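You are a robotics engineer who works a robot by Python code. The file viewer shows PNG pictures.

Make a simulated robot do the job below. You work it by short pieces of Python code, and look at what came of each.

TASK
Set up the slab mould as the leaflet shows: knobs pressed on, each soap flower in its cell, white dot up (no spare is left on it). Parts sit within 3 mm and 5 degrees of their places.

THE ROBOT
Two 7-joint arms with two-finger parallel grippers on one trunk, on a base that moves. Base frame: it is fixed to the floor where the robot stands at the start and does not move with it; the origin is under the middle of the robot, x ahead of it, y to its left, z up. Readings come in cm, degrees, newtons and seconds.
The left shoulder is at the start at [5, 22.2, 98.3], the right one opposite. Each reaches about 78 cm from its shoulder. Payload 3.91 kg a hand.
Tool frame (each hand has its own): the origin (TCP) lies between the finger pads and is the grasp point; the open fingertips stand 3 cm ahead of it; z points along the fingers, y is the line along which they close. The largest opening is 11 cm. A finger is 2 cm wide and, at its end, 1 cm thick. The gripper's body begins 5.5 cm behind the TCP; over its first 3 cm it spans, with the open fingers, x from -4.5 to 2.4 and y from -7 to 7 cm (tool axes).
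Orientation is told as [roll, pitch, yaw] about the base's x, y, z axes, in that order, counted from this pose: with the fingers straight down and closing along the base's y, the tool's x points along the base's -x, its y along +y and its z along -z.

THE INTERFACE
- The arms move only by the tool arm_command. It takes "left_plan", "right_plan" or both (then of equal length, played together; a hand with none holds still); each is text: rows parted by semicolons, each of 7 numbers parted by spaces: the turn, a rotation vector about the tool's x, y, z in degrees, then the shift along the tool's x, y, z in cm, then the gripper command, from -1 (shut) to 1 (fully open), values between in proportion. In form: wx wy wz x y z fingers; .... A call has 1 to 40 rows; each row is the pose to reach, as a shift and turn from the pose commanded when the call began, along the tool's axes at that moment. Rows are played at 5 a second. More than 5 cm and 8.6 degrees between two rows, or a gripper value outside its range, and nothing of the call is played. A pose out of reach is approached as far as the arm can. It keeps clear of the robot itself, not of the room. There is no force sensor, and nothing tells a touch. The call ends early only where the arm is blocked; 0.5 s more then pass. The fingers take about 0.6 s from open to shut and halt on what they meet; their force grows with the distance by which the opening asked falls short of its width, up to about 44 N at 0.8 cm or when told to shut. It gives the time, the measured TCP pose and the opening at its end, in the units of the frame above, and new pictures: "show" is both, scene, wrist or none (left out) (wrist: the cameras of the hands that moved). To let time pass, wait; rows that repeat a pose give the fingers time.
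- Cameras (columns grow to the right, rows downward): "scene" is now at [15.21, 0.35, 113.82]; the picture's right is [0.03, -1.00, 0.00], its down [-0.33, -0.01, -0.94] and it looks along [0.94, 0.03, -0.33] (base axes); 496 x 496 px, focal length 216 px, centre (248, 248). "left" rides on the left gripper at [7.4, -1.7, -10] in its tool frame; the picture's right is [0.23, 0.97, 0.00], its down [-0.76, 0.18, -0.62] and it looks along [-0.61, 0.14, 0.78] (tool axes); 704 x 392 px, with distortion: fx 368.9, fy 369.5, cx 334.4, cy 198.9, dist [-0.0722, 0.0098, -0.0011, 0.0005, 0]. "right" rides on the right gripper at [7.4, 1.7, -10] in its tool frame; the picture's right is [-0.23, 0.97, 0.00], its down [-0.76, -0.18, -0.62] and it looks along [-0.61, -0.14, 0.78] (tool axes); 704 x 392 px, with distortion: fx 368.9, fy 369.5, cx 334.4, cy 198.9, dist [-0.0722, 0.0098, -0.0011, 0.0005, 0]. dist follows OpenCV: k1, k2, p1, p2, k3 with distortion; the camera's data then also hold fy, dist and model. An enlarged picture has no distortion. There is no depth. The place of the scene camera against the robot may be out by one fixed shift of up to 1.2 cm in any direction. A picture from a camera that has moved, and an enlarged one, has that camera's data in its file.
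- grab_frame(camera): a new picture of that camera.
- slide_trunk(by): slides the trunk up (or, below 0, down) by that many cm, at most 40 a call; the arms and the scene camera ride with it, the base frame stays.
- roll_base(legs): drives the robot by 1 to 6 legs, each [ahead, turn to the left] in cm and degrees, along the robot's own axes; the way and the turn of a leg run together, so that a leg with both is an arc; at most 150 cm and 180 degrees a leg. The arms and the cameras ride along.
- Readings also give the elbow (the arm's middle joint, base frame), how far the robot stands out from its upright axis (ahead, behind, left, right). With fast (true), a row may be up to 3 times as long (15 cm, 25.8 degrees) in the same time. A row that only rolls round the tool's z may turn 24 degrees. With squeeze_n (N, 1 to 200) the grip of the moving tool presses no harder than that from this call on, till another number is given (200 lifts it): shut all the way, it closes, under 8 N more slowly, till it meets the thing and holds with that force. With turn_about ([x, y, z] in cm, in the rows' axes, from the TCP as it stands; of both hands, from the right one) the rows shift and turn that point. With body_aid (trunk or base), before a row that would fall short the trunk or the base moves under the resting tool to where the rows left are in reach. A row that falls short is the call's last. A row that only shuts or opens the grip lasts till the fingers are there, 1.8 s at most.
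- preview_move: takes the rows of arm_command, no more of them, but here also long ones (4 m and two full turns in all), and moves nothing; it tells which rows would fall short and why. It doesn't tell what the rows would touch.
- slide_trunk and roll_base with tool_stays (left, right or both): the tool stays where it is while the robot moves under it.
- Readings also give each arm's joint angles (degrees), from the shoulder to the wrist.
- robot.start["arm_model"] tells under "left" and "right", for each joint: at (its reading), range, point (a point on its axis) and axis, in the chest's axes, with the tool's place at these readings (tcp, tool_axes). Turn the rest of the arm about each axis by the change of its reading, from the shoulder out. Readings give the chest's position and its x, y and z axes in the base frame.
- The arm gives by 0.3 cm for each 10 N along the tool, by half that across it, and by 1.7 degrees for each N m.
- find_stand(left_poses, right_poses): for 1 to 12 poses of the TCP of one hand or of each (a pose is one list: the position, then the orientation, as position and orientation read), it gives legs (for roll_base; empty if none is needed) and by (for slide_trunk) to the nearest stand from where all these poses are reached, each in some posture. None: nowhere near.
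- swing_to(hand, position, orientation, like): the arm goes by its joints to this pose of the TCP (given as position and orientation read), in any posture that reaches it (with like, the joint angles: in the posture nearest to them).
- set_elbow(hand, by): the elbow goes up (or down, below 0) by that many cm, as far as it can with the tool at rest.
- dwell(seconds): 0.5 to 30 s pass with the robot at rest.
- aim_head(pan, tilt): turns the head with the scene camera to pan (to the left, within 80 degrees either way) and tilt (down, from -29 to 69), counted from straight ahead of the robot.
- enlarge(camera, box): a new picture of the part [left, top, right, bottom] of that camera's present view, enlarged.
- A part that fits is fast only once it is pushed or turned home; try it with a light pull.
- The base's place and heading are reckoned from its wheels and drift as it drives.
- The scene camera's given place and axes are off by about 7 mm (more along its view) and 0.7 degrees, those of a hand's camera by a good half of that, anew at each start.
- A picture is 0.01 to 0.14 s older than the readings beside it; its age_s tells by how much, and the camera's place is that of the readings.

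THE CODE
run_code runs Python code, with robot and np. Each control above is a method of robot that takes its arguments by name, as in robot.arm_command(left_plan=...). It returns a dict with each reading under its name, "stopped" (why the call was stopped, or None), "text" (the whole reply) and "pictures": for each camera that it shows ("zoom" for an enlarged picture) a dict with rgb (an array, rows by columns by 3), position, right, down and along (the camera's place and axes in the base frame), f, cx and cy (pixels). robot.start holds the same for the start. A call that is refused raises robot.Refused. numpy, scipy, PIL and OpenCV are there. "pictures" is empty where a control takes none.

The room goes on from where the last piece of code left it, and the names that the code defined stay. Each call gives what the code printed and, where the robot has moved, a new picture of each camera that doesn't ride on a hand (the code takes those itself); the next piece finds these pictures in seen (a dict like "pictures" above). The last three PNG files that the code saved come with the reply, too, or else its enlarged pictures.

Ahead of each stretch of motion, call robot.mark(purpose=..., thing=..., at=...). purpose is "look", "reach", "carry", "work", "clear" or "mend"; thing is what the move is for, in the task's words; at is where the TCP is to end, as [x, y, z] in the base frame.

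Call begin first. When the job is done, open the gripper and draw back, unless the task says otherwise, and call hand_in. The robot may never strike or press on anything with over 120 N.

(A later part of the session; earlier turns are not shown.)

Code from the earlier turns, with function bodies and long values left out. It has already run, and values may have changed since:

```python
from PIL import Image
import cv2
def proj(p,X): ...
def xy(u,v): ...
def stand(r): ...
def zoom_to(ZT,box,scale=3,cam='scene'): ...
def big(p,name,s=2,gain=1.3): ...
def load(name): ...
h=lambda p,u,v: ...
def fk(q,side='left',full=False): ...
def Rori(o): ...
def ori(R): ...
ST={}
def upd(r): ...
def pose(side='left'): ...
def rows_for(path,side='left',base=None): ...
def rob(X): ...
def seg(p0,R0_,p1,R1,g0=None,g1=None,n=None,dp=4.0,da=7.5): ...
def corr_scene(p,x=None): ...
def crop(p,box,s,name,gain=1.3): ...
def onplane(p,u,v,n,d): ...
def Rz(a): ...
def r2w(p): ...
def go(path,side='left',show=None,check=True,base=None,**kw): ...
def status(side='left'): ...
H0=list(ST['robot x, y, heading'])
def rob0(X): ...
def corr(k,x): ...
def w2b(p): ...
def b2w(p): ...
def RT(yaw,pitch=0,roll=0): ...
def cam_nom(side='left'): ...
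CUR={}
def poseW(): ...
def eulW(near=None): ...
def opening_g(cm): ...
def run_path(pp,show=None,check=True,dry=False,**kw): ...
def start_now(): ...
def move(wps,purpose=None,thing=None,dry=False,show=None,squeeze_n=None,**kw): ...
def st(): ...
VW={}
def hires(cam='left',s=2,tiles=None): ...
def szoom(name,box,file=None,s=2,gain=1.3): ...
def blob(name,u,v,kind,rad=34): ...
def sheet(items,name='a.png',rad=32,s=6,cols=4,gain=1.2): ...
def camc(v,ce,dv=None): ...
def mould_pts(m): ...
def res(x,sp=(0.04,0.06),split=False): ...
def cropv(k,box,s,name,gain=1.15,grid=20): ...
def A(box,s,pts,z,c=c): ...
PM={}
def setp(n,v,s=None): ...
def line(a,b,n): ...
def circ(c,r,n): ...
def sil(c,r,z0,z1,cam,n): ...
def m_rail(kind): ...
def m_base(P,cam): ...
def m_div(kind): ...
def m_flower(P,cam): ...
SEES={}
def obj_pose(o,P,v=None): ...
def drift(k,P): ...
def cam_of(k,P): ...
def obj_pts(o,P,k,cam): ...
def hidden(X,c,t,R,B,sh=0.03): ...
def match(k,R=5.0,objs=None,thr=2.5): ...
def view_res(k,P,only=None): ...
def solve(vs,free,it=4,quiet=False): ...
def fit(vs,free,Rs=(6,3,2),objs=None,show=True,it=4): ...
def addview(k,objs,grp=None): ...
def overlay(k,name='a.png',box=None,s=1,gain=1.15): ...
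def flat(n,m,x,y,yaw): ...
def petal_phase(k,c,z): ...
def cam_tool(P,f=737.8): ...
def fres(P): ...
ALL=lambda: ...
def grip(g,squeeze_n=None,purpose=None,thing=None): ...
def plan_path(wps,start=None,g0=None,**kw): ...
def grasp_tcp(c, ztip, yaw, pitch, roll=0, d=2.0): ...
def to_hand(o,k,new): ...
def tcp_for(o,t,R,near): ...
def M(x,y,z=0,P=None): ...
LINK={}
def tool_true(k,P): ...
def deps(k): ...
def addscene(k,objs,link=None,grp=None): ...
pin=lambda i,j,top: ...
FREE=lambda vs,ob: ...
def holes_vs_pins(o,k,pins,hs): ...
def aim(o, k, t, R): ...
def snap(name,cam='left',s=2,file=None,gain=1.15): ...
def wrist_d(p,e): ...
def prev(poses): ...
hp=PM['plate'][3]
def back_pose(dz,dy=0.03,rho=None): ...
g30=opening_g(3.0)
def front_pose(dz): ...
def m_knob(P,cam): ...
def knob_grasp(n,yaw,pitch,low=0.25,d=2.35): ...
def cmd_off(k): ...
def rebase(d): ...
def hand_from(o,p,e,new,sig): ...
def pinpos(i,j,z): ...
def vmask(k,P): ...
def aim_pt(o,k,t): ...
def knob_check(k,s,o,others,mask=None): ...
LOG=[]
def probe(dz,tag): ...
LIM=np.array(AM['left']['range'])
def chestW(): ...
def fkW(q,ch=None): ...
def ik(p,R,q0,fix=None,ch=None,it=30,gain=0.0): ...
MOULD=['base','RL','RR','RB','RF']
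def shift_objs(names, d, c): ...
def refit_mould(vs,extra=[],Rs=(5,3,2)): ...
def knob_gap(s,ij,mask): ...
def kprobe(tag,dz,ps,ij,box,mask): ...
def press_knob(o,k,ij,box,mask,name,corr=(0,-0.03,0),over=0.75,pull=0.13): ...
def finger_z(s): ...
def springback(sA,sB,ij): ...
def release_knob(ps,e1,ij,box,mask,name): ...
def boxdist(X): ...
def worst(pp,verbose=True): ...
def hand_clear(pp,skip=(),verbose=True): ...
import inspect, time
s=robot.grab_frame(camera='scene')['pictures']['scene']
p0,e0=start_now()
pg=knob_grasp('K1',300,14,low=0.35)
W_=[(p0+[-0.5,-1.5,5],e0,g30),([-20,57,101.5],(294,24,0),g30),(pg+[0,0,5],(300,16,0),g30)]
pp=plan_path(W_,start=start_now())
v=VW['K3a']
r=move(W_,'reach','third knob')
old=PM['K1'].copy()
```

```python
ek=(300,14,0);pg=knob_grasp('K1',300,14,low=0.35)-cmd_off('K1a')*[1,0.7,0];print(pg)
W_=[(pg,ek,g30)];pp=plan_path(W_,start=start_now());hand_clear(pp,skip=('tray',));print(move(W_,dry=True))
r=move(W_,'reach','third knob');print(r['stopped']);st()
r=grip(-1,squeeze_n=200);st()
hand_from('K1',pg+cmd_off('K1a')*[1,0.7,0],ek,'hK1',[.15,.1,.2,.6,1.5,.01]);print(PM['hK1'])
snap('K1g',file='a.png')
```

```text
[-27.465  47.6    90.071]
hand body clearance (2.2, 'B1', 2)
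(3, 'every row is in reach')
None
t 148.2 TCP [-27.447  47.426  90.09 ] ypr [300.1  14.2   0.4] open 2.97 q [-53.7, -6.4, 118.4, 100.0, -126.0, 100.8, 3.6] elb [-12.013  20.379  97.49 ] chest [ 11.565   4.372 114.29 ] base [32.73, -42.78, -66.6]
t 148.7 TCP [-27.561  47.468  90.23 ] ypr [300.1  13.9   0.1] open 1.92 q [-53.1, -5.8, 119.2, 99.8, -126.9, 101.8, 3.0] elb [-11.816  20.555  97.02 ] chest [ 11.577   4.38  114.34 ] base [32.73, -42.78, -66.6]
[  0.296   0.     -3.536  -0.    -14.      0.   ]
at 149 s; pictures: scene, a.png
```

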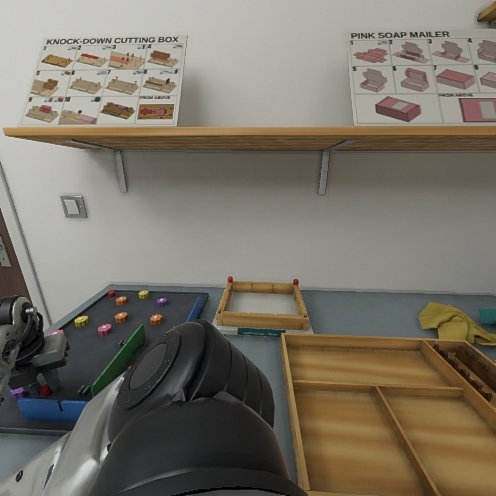

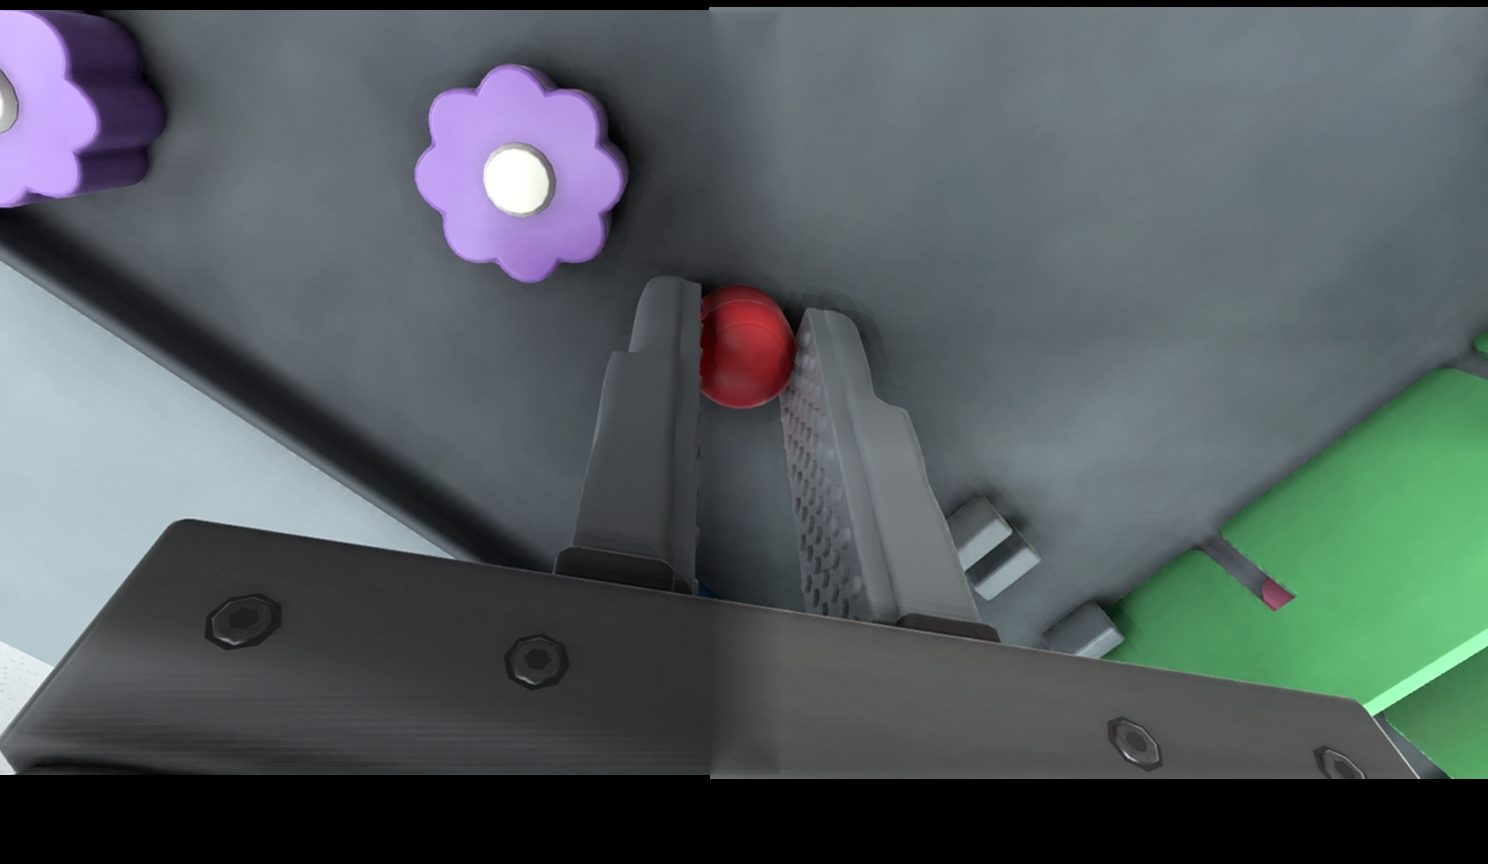

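```python
def qnow(): return np.array(ST['left_joint angles'],float)
def simq(pp,q=None,verbose=True):
    q=qnow() if q is None else q;out=[]
    for p,e,g in pp:
        q,er=ik(np.array(p),RT(*e),q);x,T,pts,axs=fkW(q);out.append((q.copy(),pts[3].copy(),er))
        if verbose: print(np.round(p,1),np.round(q,0),'elb',pts[3].round(1),round(er,2))
    return out
def manifold(p,e,q0,ch=None):
    # walk the self-motion both ways
    R=RT(*e);q0,er=ik(np.array(p),R,q0,ch=ch,it=80);res=[(q0,fkW(q0,ch)[2][3])]
    for sg in(1,-1):
        q=q0.copy();nprev=None;L=[]
        for _ in range(150):
            x,T,pts,axs=fkW(q,ch);J=np.vstack([np.cross(axs,x-pts).T,20*axs.T]);n=np.linalg.svd(J)[2][-1]
            n=n*(sg if nprev is None else np.sign(n@nprev));nprev=n
            q2=q+6*n
            if ((q2<LIM[:,0])|(q2>LIM[:,1])).any():break
            q,er2=ik(np.array(p),R,q2,ch=ch);L.append((q.copy(),fkW(q,ch)[2][3]))
        res=res+L if sg==1 else L[::-1]+res
    return er,res
yk=250;pt,et=tcp_for('hK1',pinpos(1,-1,hp+0.35),Rz(yk),yk);print(pt,et,wrist_d(pt,et))
p0,e0=start_now()
W_=[(p0+[0,0,9],e0,-1),([-5,58,103],(285,14,0),-1),(pt+[-4,-1,5],et,-1),(pt,et,-1)]
pp=plan_path(W_,start=start_now());o=simq(pp);worst(pp);hand_clear(pp)
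print(move(W_,dry=True))
er,mf=manifold(pt,et,o[-1][0])
for q,E in mf[::4]:print(q.round(0),E.round(1))
```

```text
[30.203 69.057 97.347] [250.  14.   0.] 41.26589187571563
[-27.5  47.6  92.4] [ -55.   -5.  121.  101. -125.  104.    4.] elb [-12.6  21.   98.1] 0.0
[-27.5  47.6  96.3] [ -59.   -3.  124.  101. -122.  109.    6.] elb [-13.9  21.6  99.9] 0.0
[-25.4  48.5  99.4] [ -61.   -1.  126.  104. -119.  114.   10.] elb [-14.6  22.7 100.9] 0.0
[-21.8  50.2 100.1] [ -63.    0.  122.  110. -115.  114.   17.] elb [-15.   23.2 101.6] 0.01
[-18.1  51.9 100.7] [ -64.    3.  119.  115. -112.  114.   23.] elb [-15.5  24.3 102.3] 0.01
[-14.5  53.6 101.3] [ -66.    6.  117.  118. -109.  114.   29.] elb [-16.   26.  103.1] 0.01
[-10.8  55.3 102. ] [ -66.   10.  115.  121. -108.  115.   35.] elb [-16.1  28.4 103.3] 0.19
[ -7.2  57.  102.6] [ -66.   16.  113.  123. -107.  115.   40.] elb [-15.9  31.  103.6] 0.59
[ -3.4  58.5 102.9] [ -66.   21.  110.  125. -106.  115.   45.] elb [-15.5  34.  104. ] 0.74
[  0.4  59.8 102.9] [ -66.   27.  107.  125. -105.  115.   48.] elb [-14.7  37.1 104.5] 0.55
[  4.3  61.  102.8] [ -66.   34.  104.  125. -105.  115.   51.] elb [-13.5  40.4 105.2] 0.2
[  8.2  62.2 102.7] [ -66.   41.  100.  123. -105.  114.   53.] elb [-11.9  43.5 106.1] 0.0
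[ 12.1  63.5 102.6] [ -66.   48.   97.  121. -105.  112.   55.] elb [-10.   46.2 107. ] 0.0
[ 15.9  64.7 102.6] [ -66.   54.   93.  117. -105.  109.   55.] elb [ -7.9  48.8 108. ] 0.0
[ 19.8  66.  102.5] [ -66.   61.   90.  113. -105.  106.   54.] elb [ -5.4  51.1 109.2] 0.0
[ 23.7  67.2 102.4] [ -66.   68.   87.  108. -105.  103.   52.] elb [ -2.8  53.  110.4] 0.0
[ 27.2  68.3 100.9] [ -66.   74.   82.  103. -105.   98.   51.] elb [ -0.4  54.3 111.4] 0.0
[29.2 68.8 98.6] [ -66.   76.   76.  100. -105.   92.   53.] elb [  0.9  54.9 111.8] 0.0
[30.2 69.1 97.3] [ -66.   78.   73.   98. -105.   89.   54.] elb [  1.6  55.2 112.1] 0.0
worst elbow clearance (0.7, 'B1', 0, array([-0.7, 47. , 95.8]))
hand body clearance (4.5, 'B1', 0)
(19, 'left hand would fall short: row 8, 9, 10 (row 8: joint 1, 6 at its end (1 is at the shoulder); short by 3.1 cm and 2.0 degrees; another posture of the arm reaches the last pose; with body_aid the robot looks for a place from which the rows are in reach)')
[ -66.   78.   73.   98. -105.   89.   54.] [  1.6  55.2 112.1]
[ -48.   76.   60.   99. -109.   94.   52.] [  2.1  55.1 109.9]
[ -29.   72.   47.   99. -115.  100.   50.] [  3.   54.8 107.1]
[ -12.   66.   39.   99. -123.  108.   45.] [  4.9  54.  103.3]
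at 149 s; pictures: scene
```

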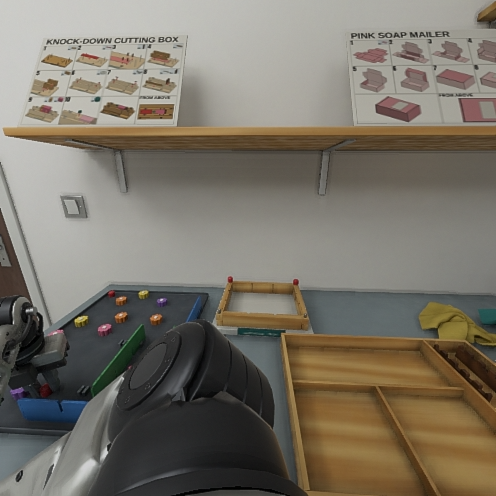

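```python
W_=[(p0+[0,0,8],(300,16,0),-1),([-5,61,101],(285,21,0),-1),(pt+[-4,-1,4],et,-1),(pt,et,-1)]
pp=plan_path(W_,start=start_now());o=simq(pp,verbose=False);print(min(x[1][2] for x in o),max(x[2] for x in o));worst(pp);hand_clear(pp)
d=move(W_,dry=True);print(d)
if 'every row' in d[1]:
    r=move(W_,'carry','third knob');print(r['stopped']);st()
    snap('K1b',file='a.png');szoom('SK1',[255,265,338,348],'b.png')
```

```text
97.96564196349888 0.002498623542874772
worst elbow clearance (0.6, 'bench', 0, array([-8.3, 28.8, 92.3]))
hand body clearance (4.4, 'B1', 0)
(19, 'every row is in reach')
None
t 152.9 TCP [30.351 68.873 97.69 ] ypr [250.1  14.    0. ] open 1.92 q [-46.8, 76.0, 59.2, 98.7, -109.2, 94.3, 52.4] elb [  2.062  54.972 109.99 ] chest [ 11.666   4.312 114.37 ] base [32.73, -42.78, -66.6]
at 153 s; pictures: scene, a.png, b.png
```

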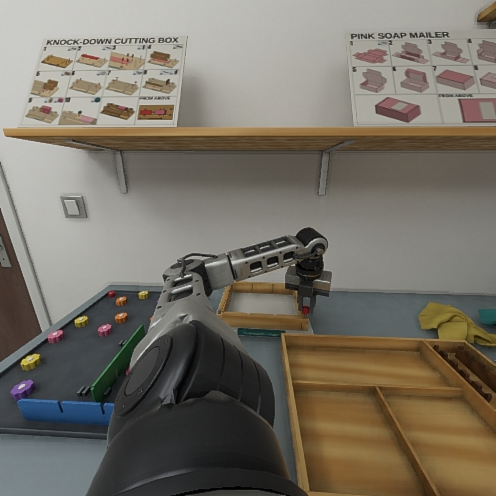

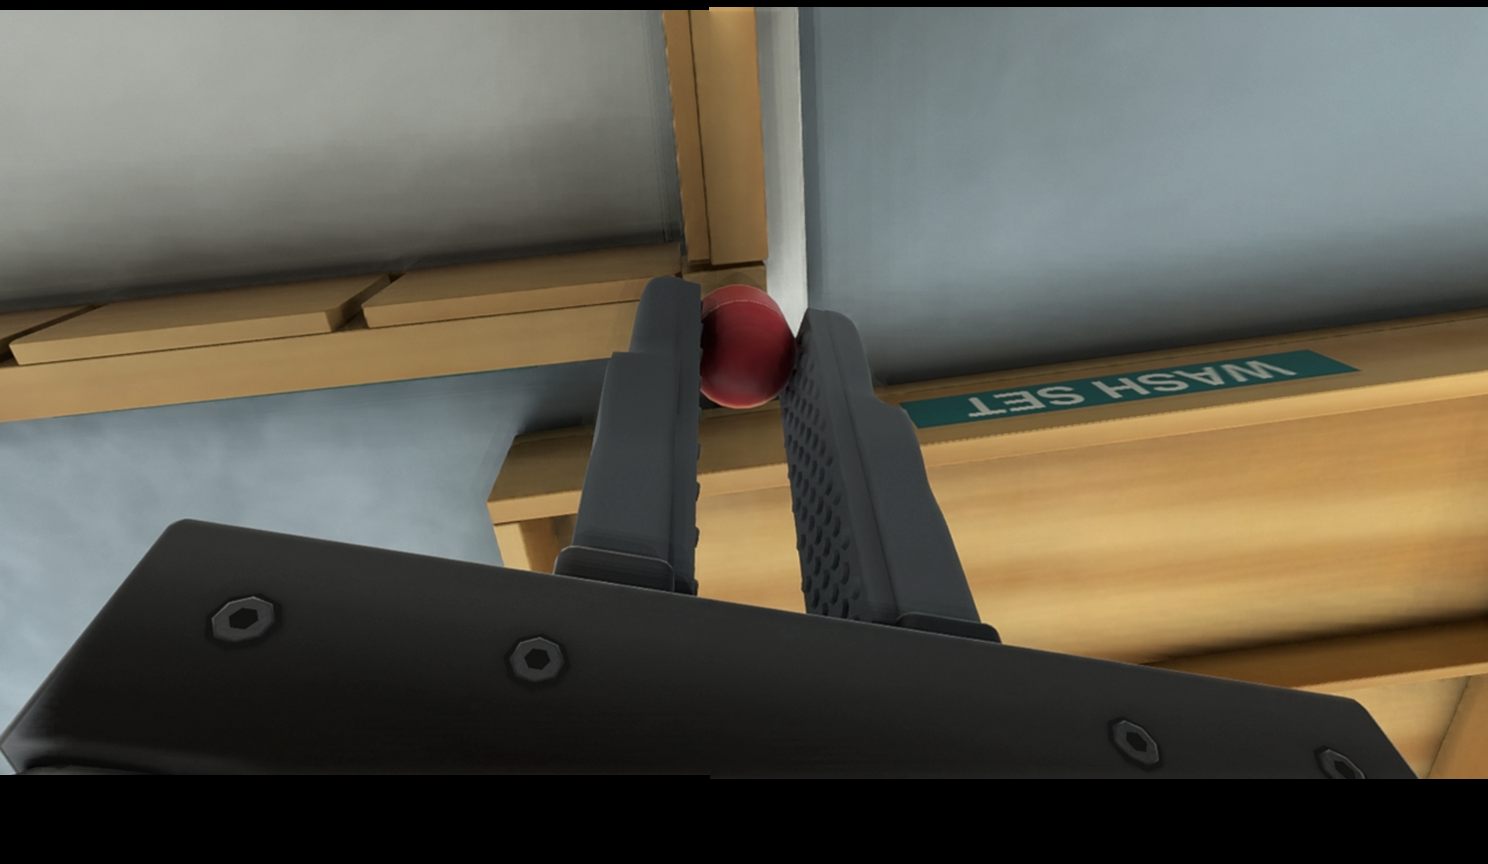

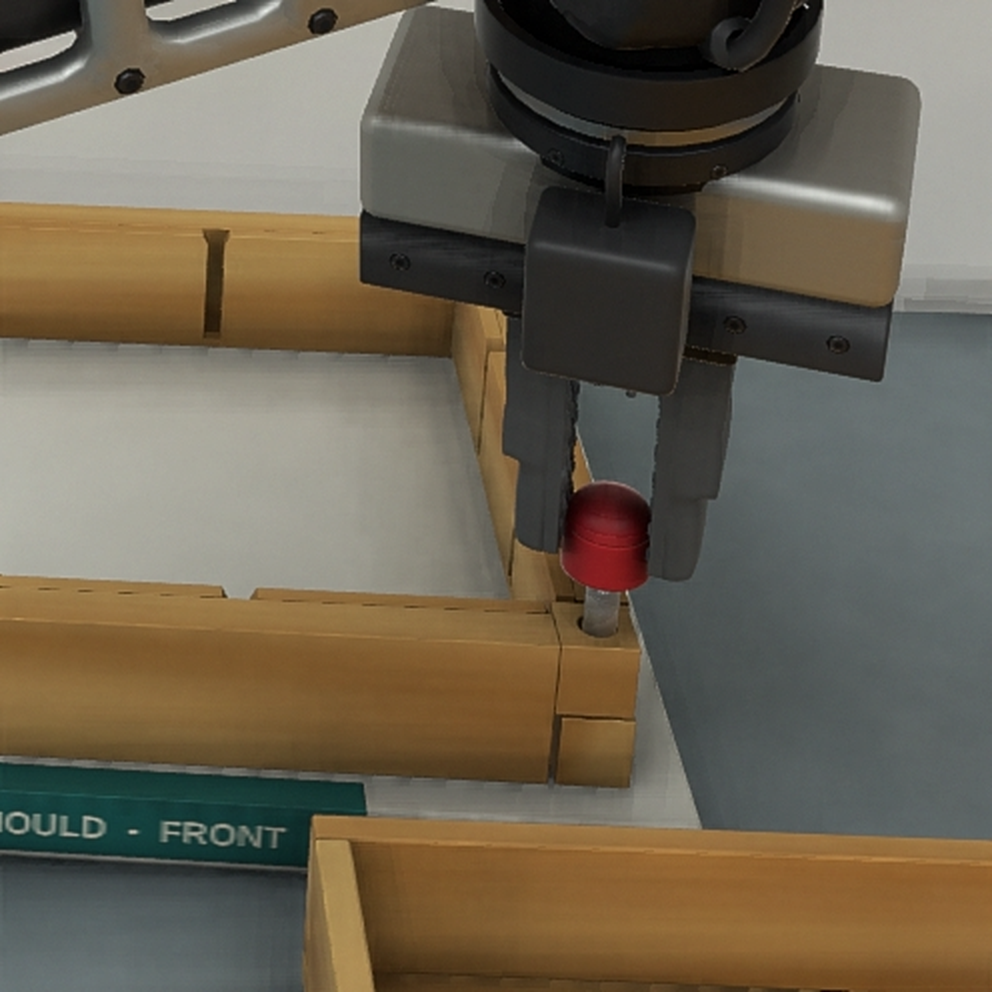

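```python
addview('K1b',['hK1','RF','RR','base']);addscene('SK1',['hK1','RB','RR','RF','base'],'K1b')
h_=np.array([(355,0),(925,0),(890,385),(735,365),(700,585),(655,585),(655,400),(578,400),(560,555),(512,555),(500,320),(355,290)])/2
mFR=[h_,np.array([(0,0),(440,0),(0,140)])/2,np.array([(305,812),(992,835),(992,992),(300,992)])/2]
VW['SK1']['mask']=mFR
fit(['K1b'],['dvK1b'],Rs=(12,6,3),objs=['RF','RR','base']);fit(['SK1'],['dvSK1'],Rs=(8,5,3),objs=['RB','RR','RF','base'])
fit(['K1b','SK1'],['dvK1b','dvSK1','hK1'],Rs=(8,5,3,2))
t,R=obj_pose('hK1',PM,'K1b');print('knob',t-pinpos(1,-1,hp),R[:,2],cmd_off('K1b'))
overlay('K1b','a.png');overlay('SK1','b.png',s=2)
```

```text
dvK1b [-0.058 -0.054  0.096 -0.005  0.116  0.01 ] +- [0.009 0.011 0.023 0.068 0.062 0.039]
dvSK1 [-0.033 -0.002 -0.03  -0.001  0.042 -0.004] +- [0.046 0.043 0.05  0.033 0.046 0.035]
dvK1b [-0.065 -0.059  0.08  -0.003  0.123 -0.002] +- [0.009 0.011 0.023 0.068 0.06  0.039]
dvSK1 [-0.026 -0.015 -0.015 -0.004  0.049 -0.003] +- [0.046 0.042 0.05  0.033 0.045 0.034]
hK1 [  0.283  -0.01   -3.522  -0.051 -12.048  -0.   ] +- [0.014 0.011 0.025 0.532 0.632 0.01 ]
knob [-0.018 -0.092  0.489] [-0.009 -0.031  0.999] [-0.004 -0.098  0.123]
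K1b hK1:21/0.22 RF:92/0.48 RR:27/0.69 base:11/0.98
SK1 hK1:21/1.02 RB:52/0.22 RR:42/0.30 RF:78/0.40 base:20/0.19
at 153 s; pictures: a.png, b.png
```

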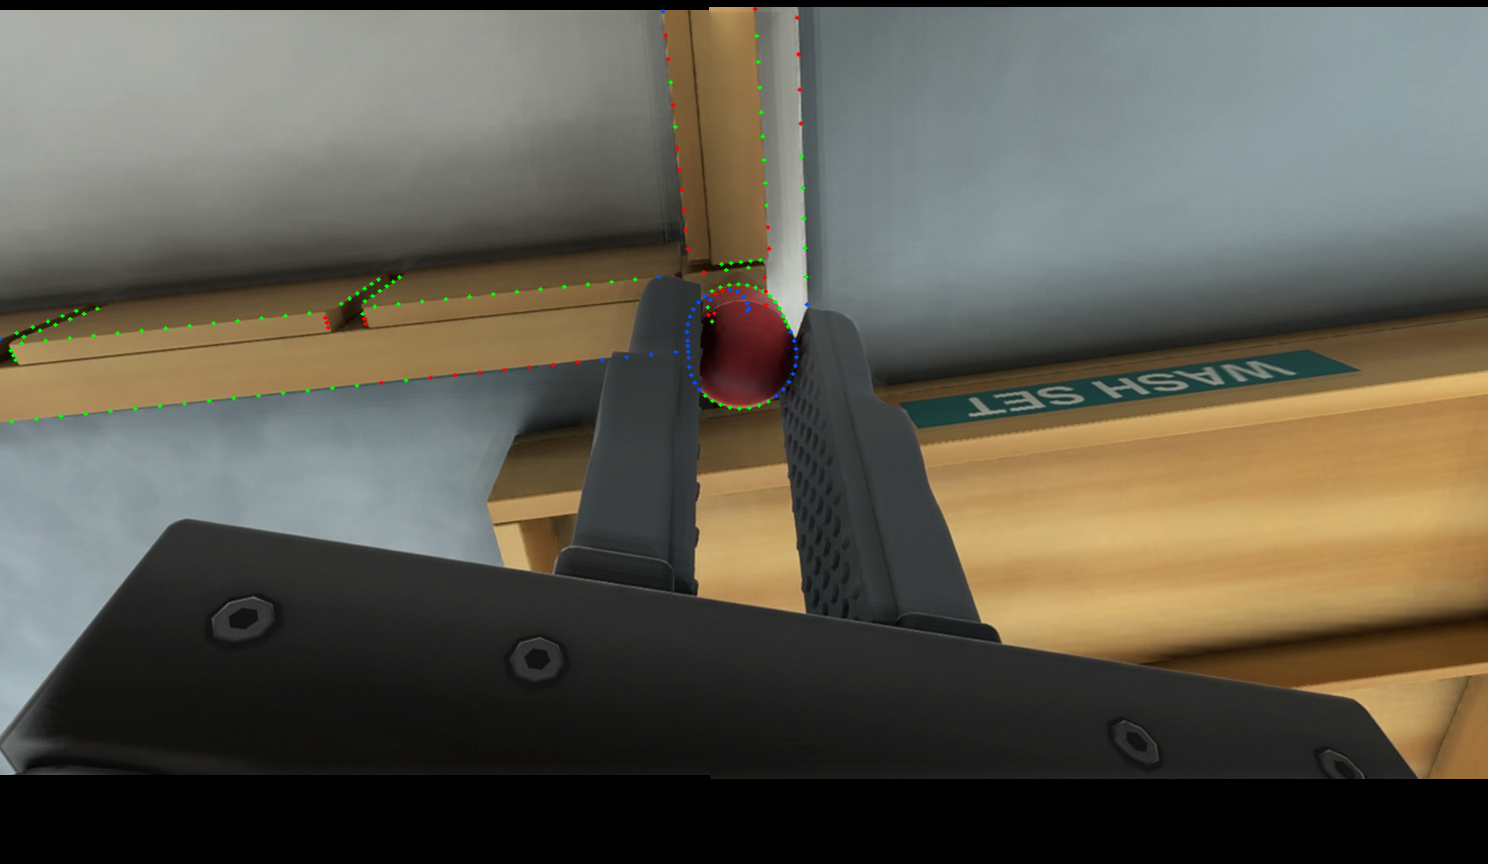

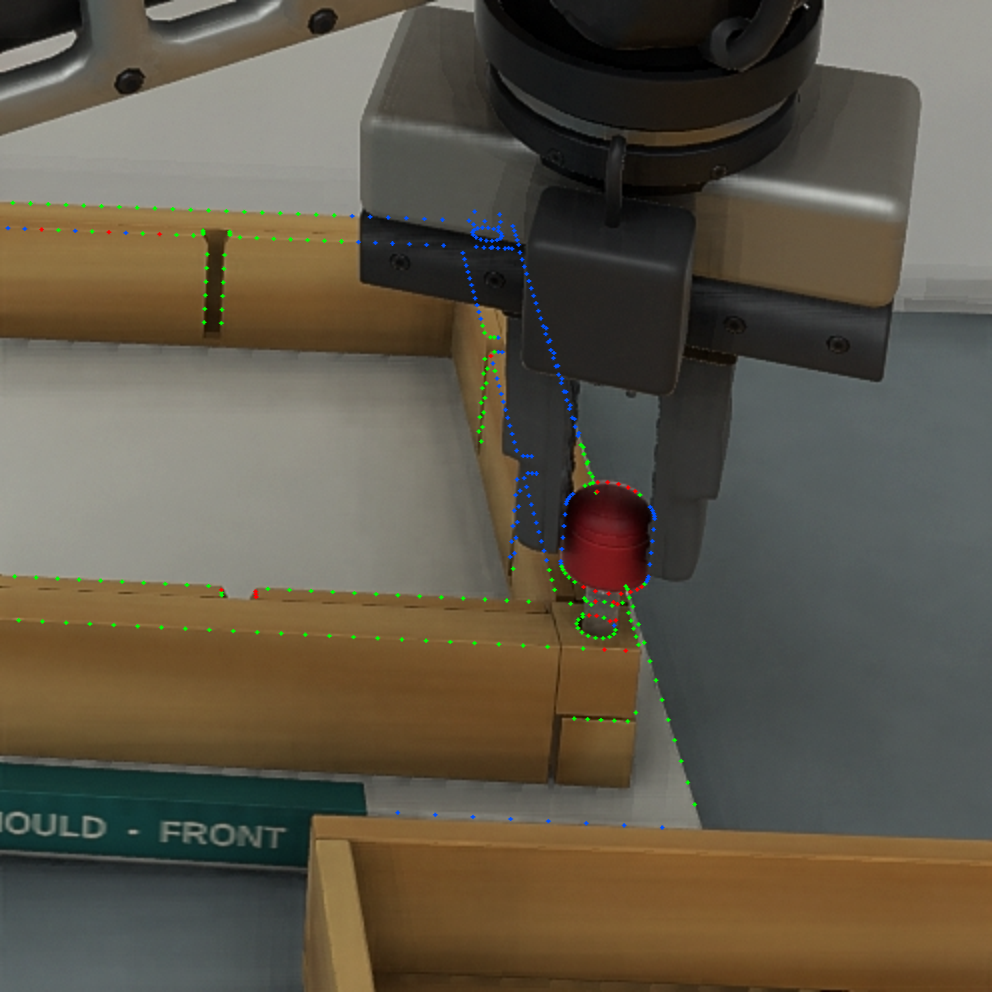

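```python
VW['K1b']['mask']=[np.array([(690,283),(790,283),(800,410),(690,410)])] if False else VW['K1b'].get('mask',[])
refit_mould(['K1b','SK1'],extra=['hK1'],Rs=(8,5,3,2))
t,R=obj_pose('hK1',PM,'K1b');print('knob',t-pinpos(1,-1,hp),R[:,2],cmd_off('K1b'),PM['dvK1b'],PM['dvSK1'],PM['hK1'])
for n in MOULD:print(n,PM[n])
overlay('K1b','a.png',box=(560,150,900,450),s=3);overlay('SK1','b.png',box=(250,220,350,360),s=7)
```

```text
mould moved by [0.058 0.052 0.039]
knob [-0.016 -0.099  0.473] [-0.009 -0.032  0.999] [ 0.062 -0.044  0.111] [ 0.001 -0.005  0.068  0.002  0.124  0.016] [-0.003  0.003  0.    -0.001  0.019 -0.006] [  0.285  -0.009  -3.526  -0.051 -11.972  -0.   ]
base [18.279 80.359 -1.927]
RL [  5.73   80.777 -91.73 ]
RR [30.842 79.912 88.279]
RB [ 18.661  90.516 178.187]
RF [17.867 69.996 -1.791]
K1b hK1:21/0.22 RF:91/0.61 RR:26/0.81 base:11/1.07
SK1 hK1:21/0.71 RB:52/0.22 RR:41/0.36 RF:77/0.39 base:20/0.19
at 153 s; pictures: a.png, b.png
```

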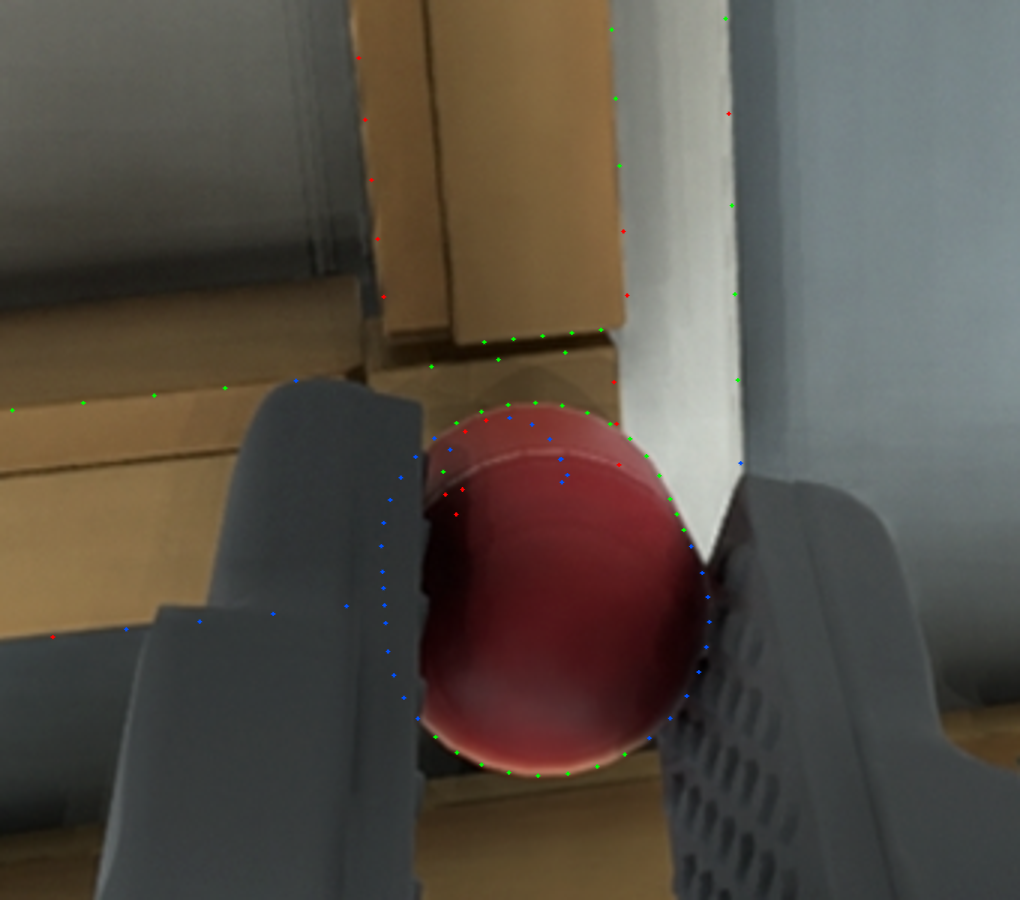

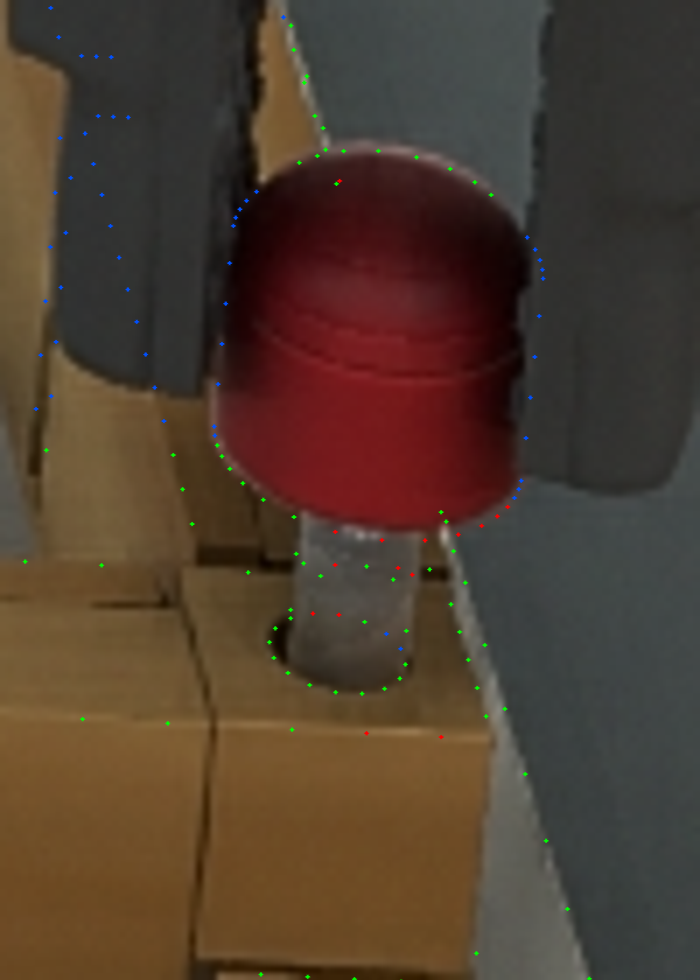

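```python
BOXFR=[255,265,338,348]
mFR2=[np.array([(345,0),(930,0),(895,470),(735,450),(700,660),(640,660),(640,600),(560,600),(552,635),(500,635),(490,400),(345,370)])/2,np.array([(0,0),(440,0),(0,200)])/2,mFR[2]]
ps,e1=press_knob('hK1','K1b',(1,-1),BOXFR,mFR2,'third knob',corr=(-0.01,-0.025,0));st()
```

```text
pressed cmd -0.75 knob 0.05 diff 0.8 read z 0.26
pulled cmd 0.13 knob 0.06 diff -0.07 read z 0.27
t 156.4 TCP [30.242 68.996 95.93 ] ypr [249.8  14.1   0.1] open 1.92 q [-43.8, 74.8, 54.8, 98.8, -110.8, 92.7, 52.2] elb [  2.067  54.838 108.94 ] chest [ 11.823   4.495 114.2  ] base [32.74, -42.79, -66.6]
at 156 s; pictures: scene, a.png
```

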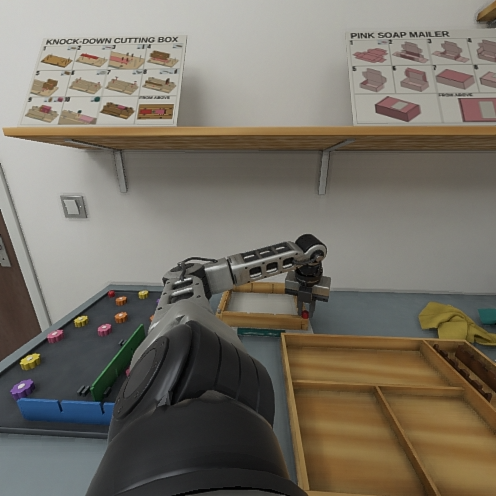

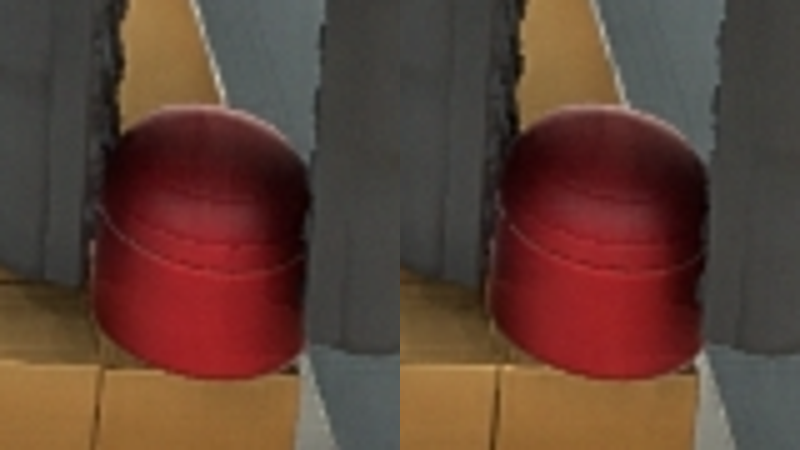

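```python
mFR3=[np.array([(345,0),(930,0),(895,470),(755,450),(725,660),(640,660),(640,600),(560,600),(552,635),(480,635),(470,400),(345,370)])/2,mFR2[1],mFR2[2]]
im=release_knob(ps,e1,(1,-1),BOXFR,mFR3,'third knob');Image.fromarray(im).save('a.png');st()
```

```text
free cmd 0.13 knob 0.06 diff -0.07 read z 0.26
hand sprang back by: right -0.519 up 0.220 cm
t 157.2 TCP [30.071 69.111 95.92 ] ypr [249.8  14.1   0. ] open 3.02 q [-43.8, 74.8, 54.9, 98.5, -110.8, 92.9, 51.9] elb [  2.067  54.838 108.94 ] chest [ 11.767   4.466 114.21 ] base [32.73, -42.78, -66.6]
at 157 s; pictures: scene, a.png
```

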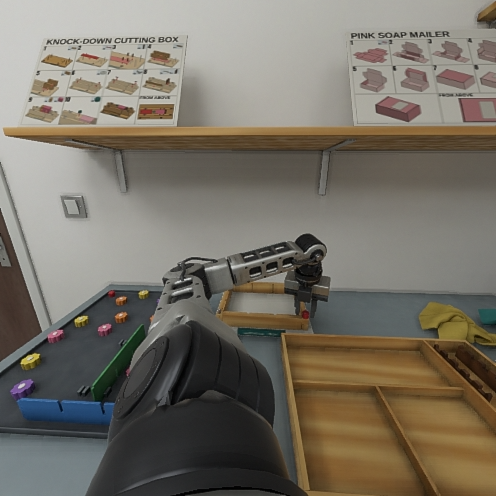

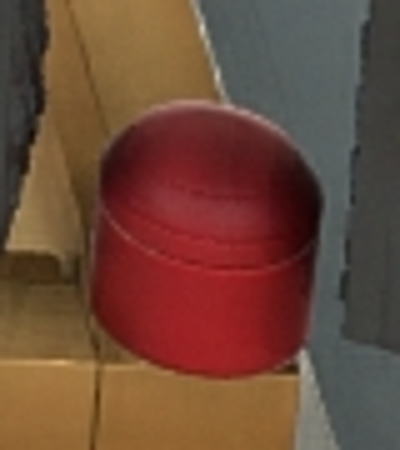

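```python
sA,sB=f'P{len(LOG)-2}',f'P{len(LOG)-1}'
def shiftof(sA,sB,u,v,r_):
    A_=cv2.cvtColor(VW[sA]['rgb'],cv2.COLOR_RGB2GRAY).astype(np.float32);B_=cv2.cvtColor(VW[sB]['rgb'],cv2.COLOR_RGB2GRAY).astype(np.float32)
    T_=A_[v-r_:v+r_,u-r_:u+r_];S_=B_[v-r_-10:v+r_+10,u-r_-10:u+r_+10]
    m=cv2.matchTemplate(cv2.resize(S_,None,fx=4,fy=4,interpolation=cv2.INTER_CUBIC),cv2.resize(T_,None,fx=4,fy=4,interpolation=cv2.INTER_CUBIC),cv2.TM_CCOEFF_NORMED);j,i=np.unravel_index(m.argmax(),m.shape)
    return np.array([i,j])/4-10
for u,v in((205,150),(430,165),(300,130),(300,350),(110,150)):print(u,v,shiftof(sA,sB,u,v,25)*62/VW[sA]['f'])
Image.fromarray(np.hstack([VW[sA]['rgb'],VW[sB]['rgb']])).resize((1488,744),Image.BICUBIC).save('a.png')
```

```text
205 150 [-0.072 -0.108]
430 165 [-0.12  -0.096]
300 130 [-0.096 -0.108]
300 350 [0.048 0.024]
110 150 [0.048 0.012]
at 157 s; pictures: a.png
```

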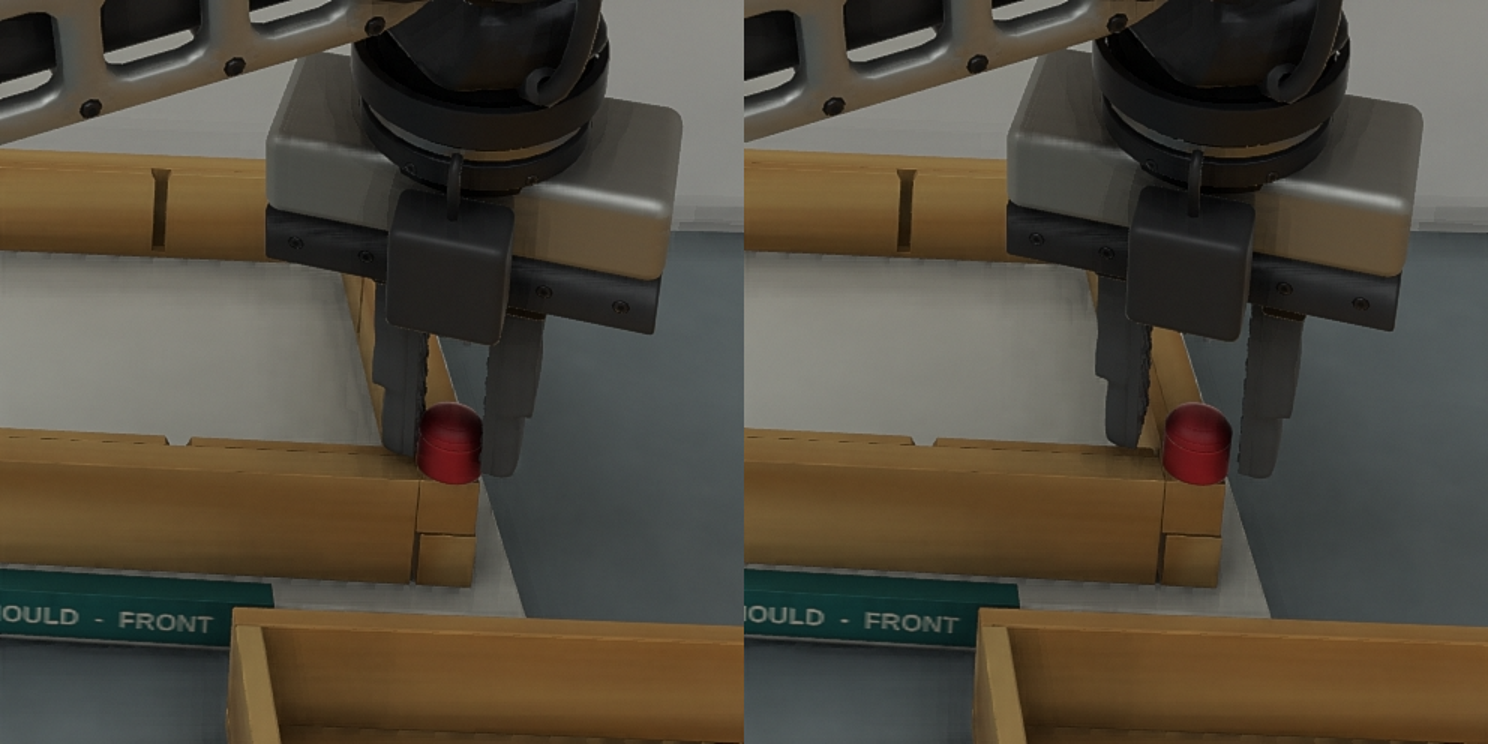

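```python
print(ST['stands out'],ST['trunk travel left (down, up)'],b2w(ST['right_position']),b2w(ST['right_elbow']))
Image.fromarray(robot.start['pictures']['scene']['rgb']).resize((992,992),Image.BICUBIC).save('a.png')
for k in VW:
    if VW[k].get('cam')!='scene' and 'K4' in SEES.get(k,[]):
        u,v=proj(cam_of(k,PM),np.array([-39.5,87.3,87.5]))[0];print(k,u,v,VW[k]['cmd'] if 'cmd' in VW[k] else None)
        Image.fromarray(np.clip(VW[k]['rgb']*1.6,0,255).astype(np.uint8)).crop((int(u)-150,int(v)-150,int(u)+150,int(v)+150)).resize((900,900),Image.BICUBIC).save('b.png')
```

```text
[39.4, 29.3, 66.2, 52.0] [-38.4, 9.8] [ 44.874 -17.216 112.75 ] [ 37.757 -35.877 129.66 ]
V18 446.7338492222976 292.2087192900292 (array([-23.919,  77.674,  98.857]), array([179.154, -27.   ,   0.   ]))
V19 387.3708221299972 449.93897049677935 (array([-24.919,  77.674,  91.357]), array([179.154, -27.   ,   0.   ]))
at 157 s; pictures: a.png, b.png
```

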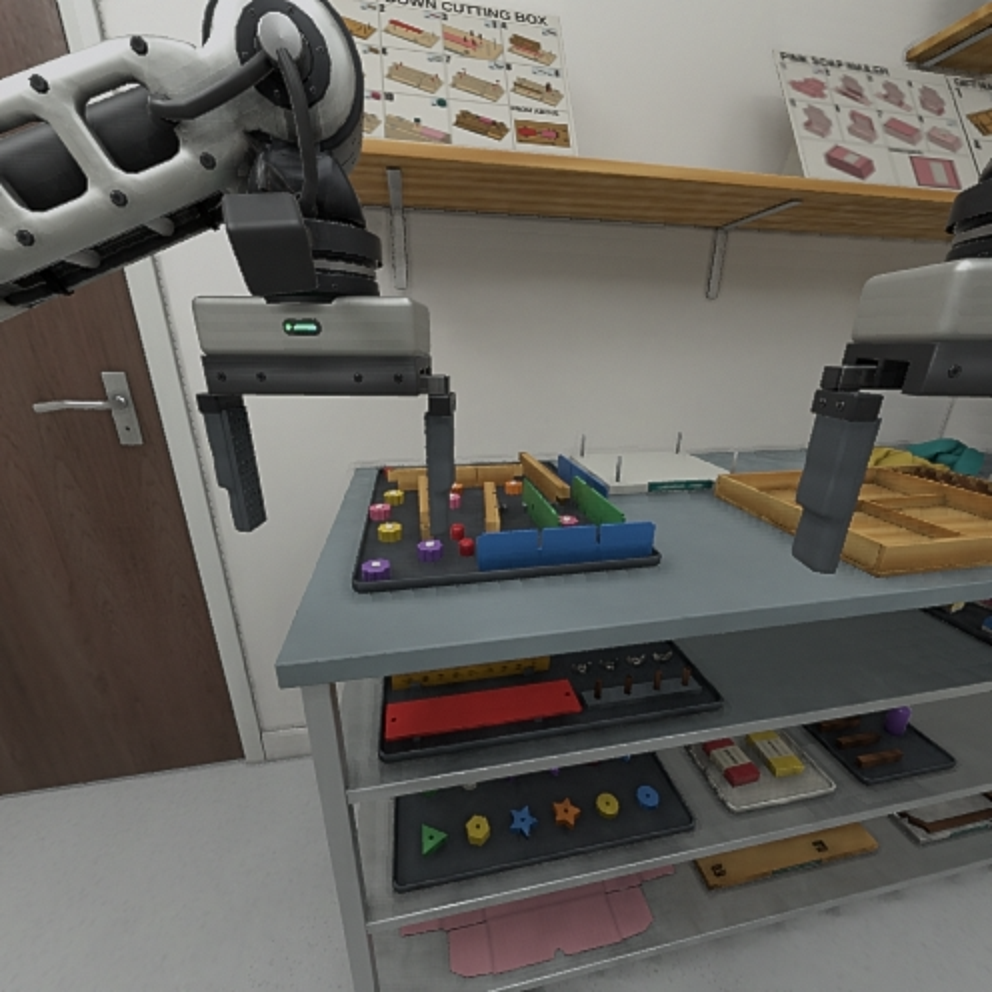

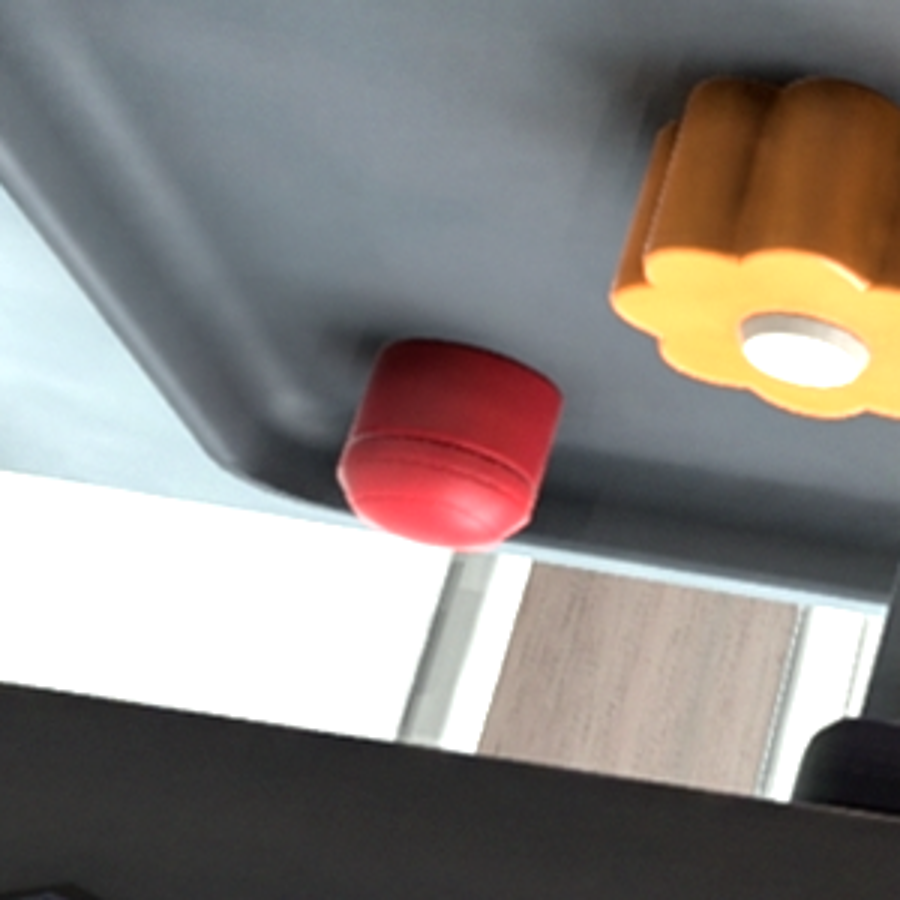

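```python
c0,Rc=chestW();hd=ST['robot x, y, heading'][2]-H0[2];print(c0,hd)
ek=(315,26,0);pg=knob_grasp('K4',315,26,low=0.45);cN=np.array([-20.0,c0[1],c0[2]]);shN=cN+[5,22.22,0]
print(pg,np.linalg.norm(pg-19*RT(*ek)[:,2]-shN))
pre=pg+[1.5,-2.0,7.0];pb=c0+Rz(hd)@(pre-cN);eb=(ek[0]+hd,28,0);print(pre,pb,wrist_d(pb,eb))
p0,e0=start_now()
W_=[(p0+[-0.5,-0.3,5.5],e0,g30),([5,73,101],(290,22,0),g30),(pb,eb,g30)]
pp=plan_path(W_,start=start_now());o=simq(pp);worst(pp);hand_clear(pp);print(move(W_,dry=True))
```

```text
[ 11.767   4.466 114.21 ] 12.5
[-38.79   86.583  90.153] 57.323589880234934
[-37.29   84.583  97.153] [-22.454  78.941  97.153] 54.009733360439384
[30. 69. 98.] [ -43.   75.   58.   99. -110.   97.   52.] elb [  2.3  55.  109. ] 0.0
[ 28.3  69.1 101. ] [ -41.   74.   64.  100. -111.  104.   51.] elb [  1.9  54.8 108.6] 0.0
[ 24.4  69.7 101.2] [ -41.   68.   69.  103. -116.  108.   52.] elb [  0.1  53.6 106.5] 0.0
[ 20.5  70.4 101.2] [ -42.   62.   74.  105. -120.  111.   52.] elb [ -1.5  52.2 104.9] 0.0
[ 16.6  71.  101.1] [ -43.   58.   78.  106. -124.  114.   52.] elb [ -3.   50.9 103.6] 0.0
[ 12.7  71.7 101.1] [ -47.   54.   84.  106. -126.  113.   52.] elb [ -4.8  49.5 103.3] 0.01
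[  8.8  72.4 101. ] [ -48.   51.   88.  105. -130.  114.   51.] elb [ -5.9  48.3 102.7] 0.0
[  4.9  73.1 100.9] [ -50.   48.   91.  103. -133.  113.   51.] elb [ -7.   47.2 102.4] 0.0
[  1.1  73.9 100.4] [ -51.   46.   94.  100. -136.  111.   49.] elb [ -7.8  46.2 102.2] 0.0
[-2.8 74.7 99.9] [ -52.   44.   96.   95. -139.  109.   48.] elb [ -8.5  45.5 102.2] 0.0
[-6.6 75.5 99.4] [ -54.   43.   99.   90. -141.  106.   47.] elb [ -9.   45.  102.4] 0.0
[-10.4  76.3  98.8] [ -55.   43.  101.   84. -144.  103.   47.] elb [ -9.4  44.9 102.8] 0.0
[-14.3  77.2  98.3] [ -56.   44.  103.   76. -146.   99.   46.] elb [ -9.5  45.1 103.5] 0.0
[-18.1  78.   97.8] [ -58.   46.  105.   67. -149.   95.   46.] elb [ -9.5  45.7 104.4] 0.0
[-21.   78.6  97.4] [ -60.   48.  107.   59. -150.   91.   45.] elb [ -9.2  46.5 105.4] 0.0
[-22.5  78.9  97.2] [ -61.   49.  108.   54. -151.   89.   45.] elb [ -9.   47.  106.1] 0.0
worst elbow clearance (1.0, 'G2', 9, array([-2.6, 47.3, 97.6]))
hand body clearance (8.6, 'mould', 0)
(16, 'every row is in reach')
at 157 s; pictures: scene
```

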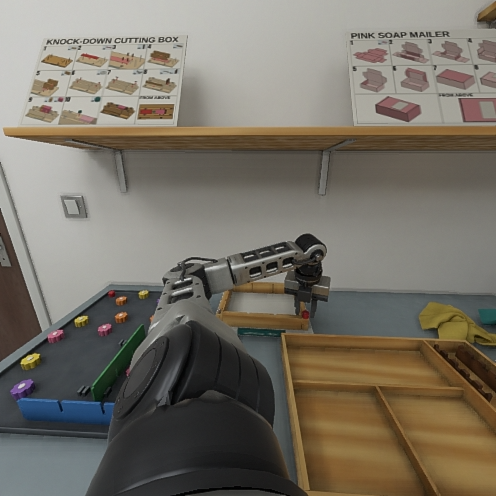

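```python
r=move(W_,'reach','fourth knob');print(r['stopped']);st()
robot.mark(purpose='reach',thing='fourth knob',at=[round(float(a),2) for a in w2b(pre)])
r=upd(robot.roll_base(legs=[[0,-12.5],[-(c0[0]-cN[0]),0]]));CUR['cmd']=None;print(r['stopped']);print(r['text'][:600]);st()
snap('K4a',file='a.png')
```

```text
None
t 160.9 TCP [-22.453  78.859  97.24 ] ypr [327.3  27.8   0. ] open 3.02 q [-61.5, 49.3, 107.8, 54.0, -150.5, 88.9, 45.1] elb [ -9.275  46.92  106.19 ] chest [ 11.777   4.464 114.19 ] base [32.73, -42.78, -66.6]
None
clock: 164.0
left_position: [102.67, 19.2, 97.3]
left_orientation: [-0.1, 27.9, -124.6]
left_opening: 3.02
left_joint angles: [-61.6, 49.3, 107.7, 54.0, -150.4, 88.9, 45.2]
left_elbow: [70.27, 7.12, 106.39]
right_position: [4.34, -44.92, 112.87]
right_orientation: [0.3, 27.9, -32.4]
right_opening: 10.98
right_joint angles: [145.5, 53.3, -122.9, 120.2, -51.2, 115.5, -168.9]
right_elbow: [-13.87, -37.24, 129.41]
trunk travel left (down, up): [-38.5, 9.8]
robot x, y, heading: [27.15, -12.35, -79.5]
stands out: [39.3, 29.3, 83.8, 52.1]
chest position: [27.12, -12.4, 114.36]
chest axes: [[0.1852, -
t 164.0 TCP [-36.07   84.617  97.3  ] ypr [314.5  27.9  -0.1] open 3.02 q [-61.6, 49.3, 107.7, 54.0, -150.4, 88.9, 45.2] elb [-30.335  50.518 106.39 ] chest [-19.326   4.455 114.36 ] base [27.15, -12.35, -79.5]
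at 164 s; pictures: scene, a.png
```

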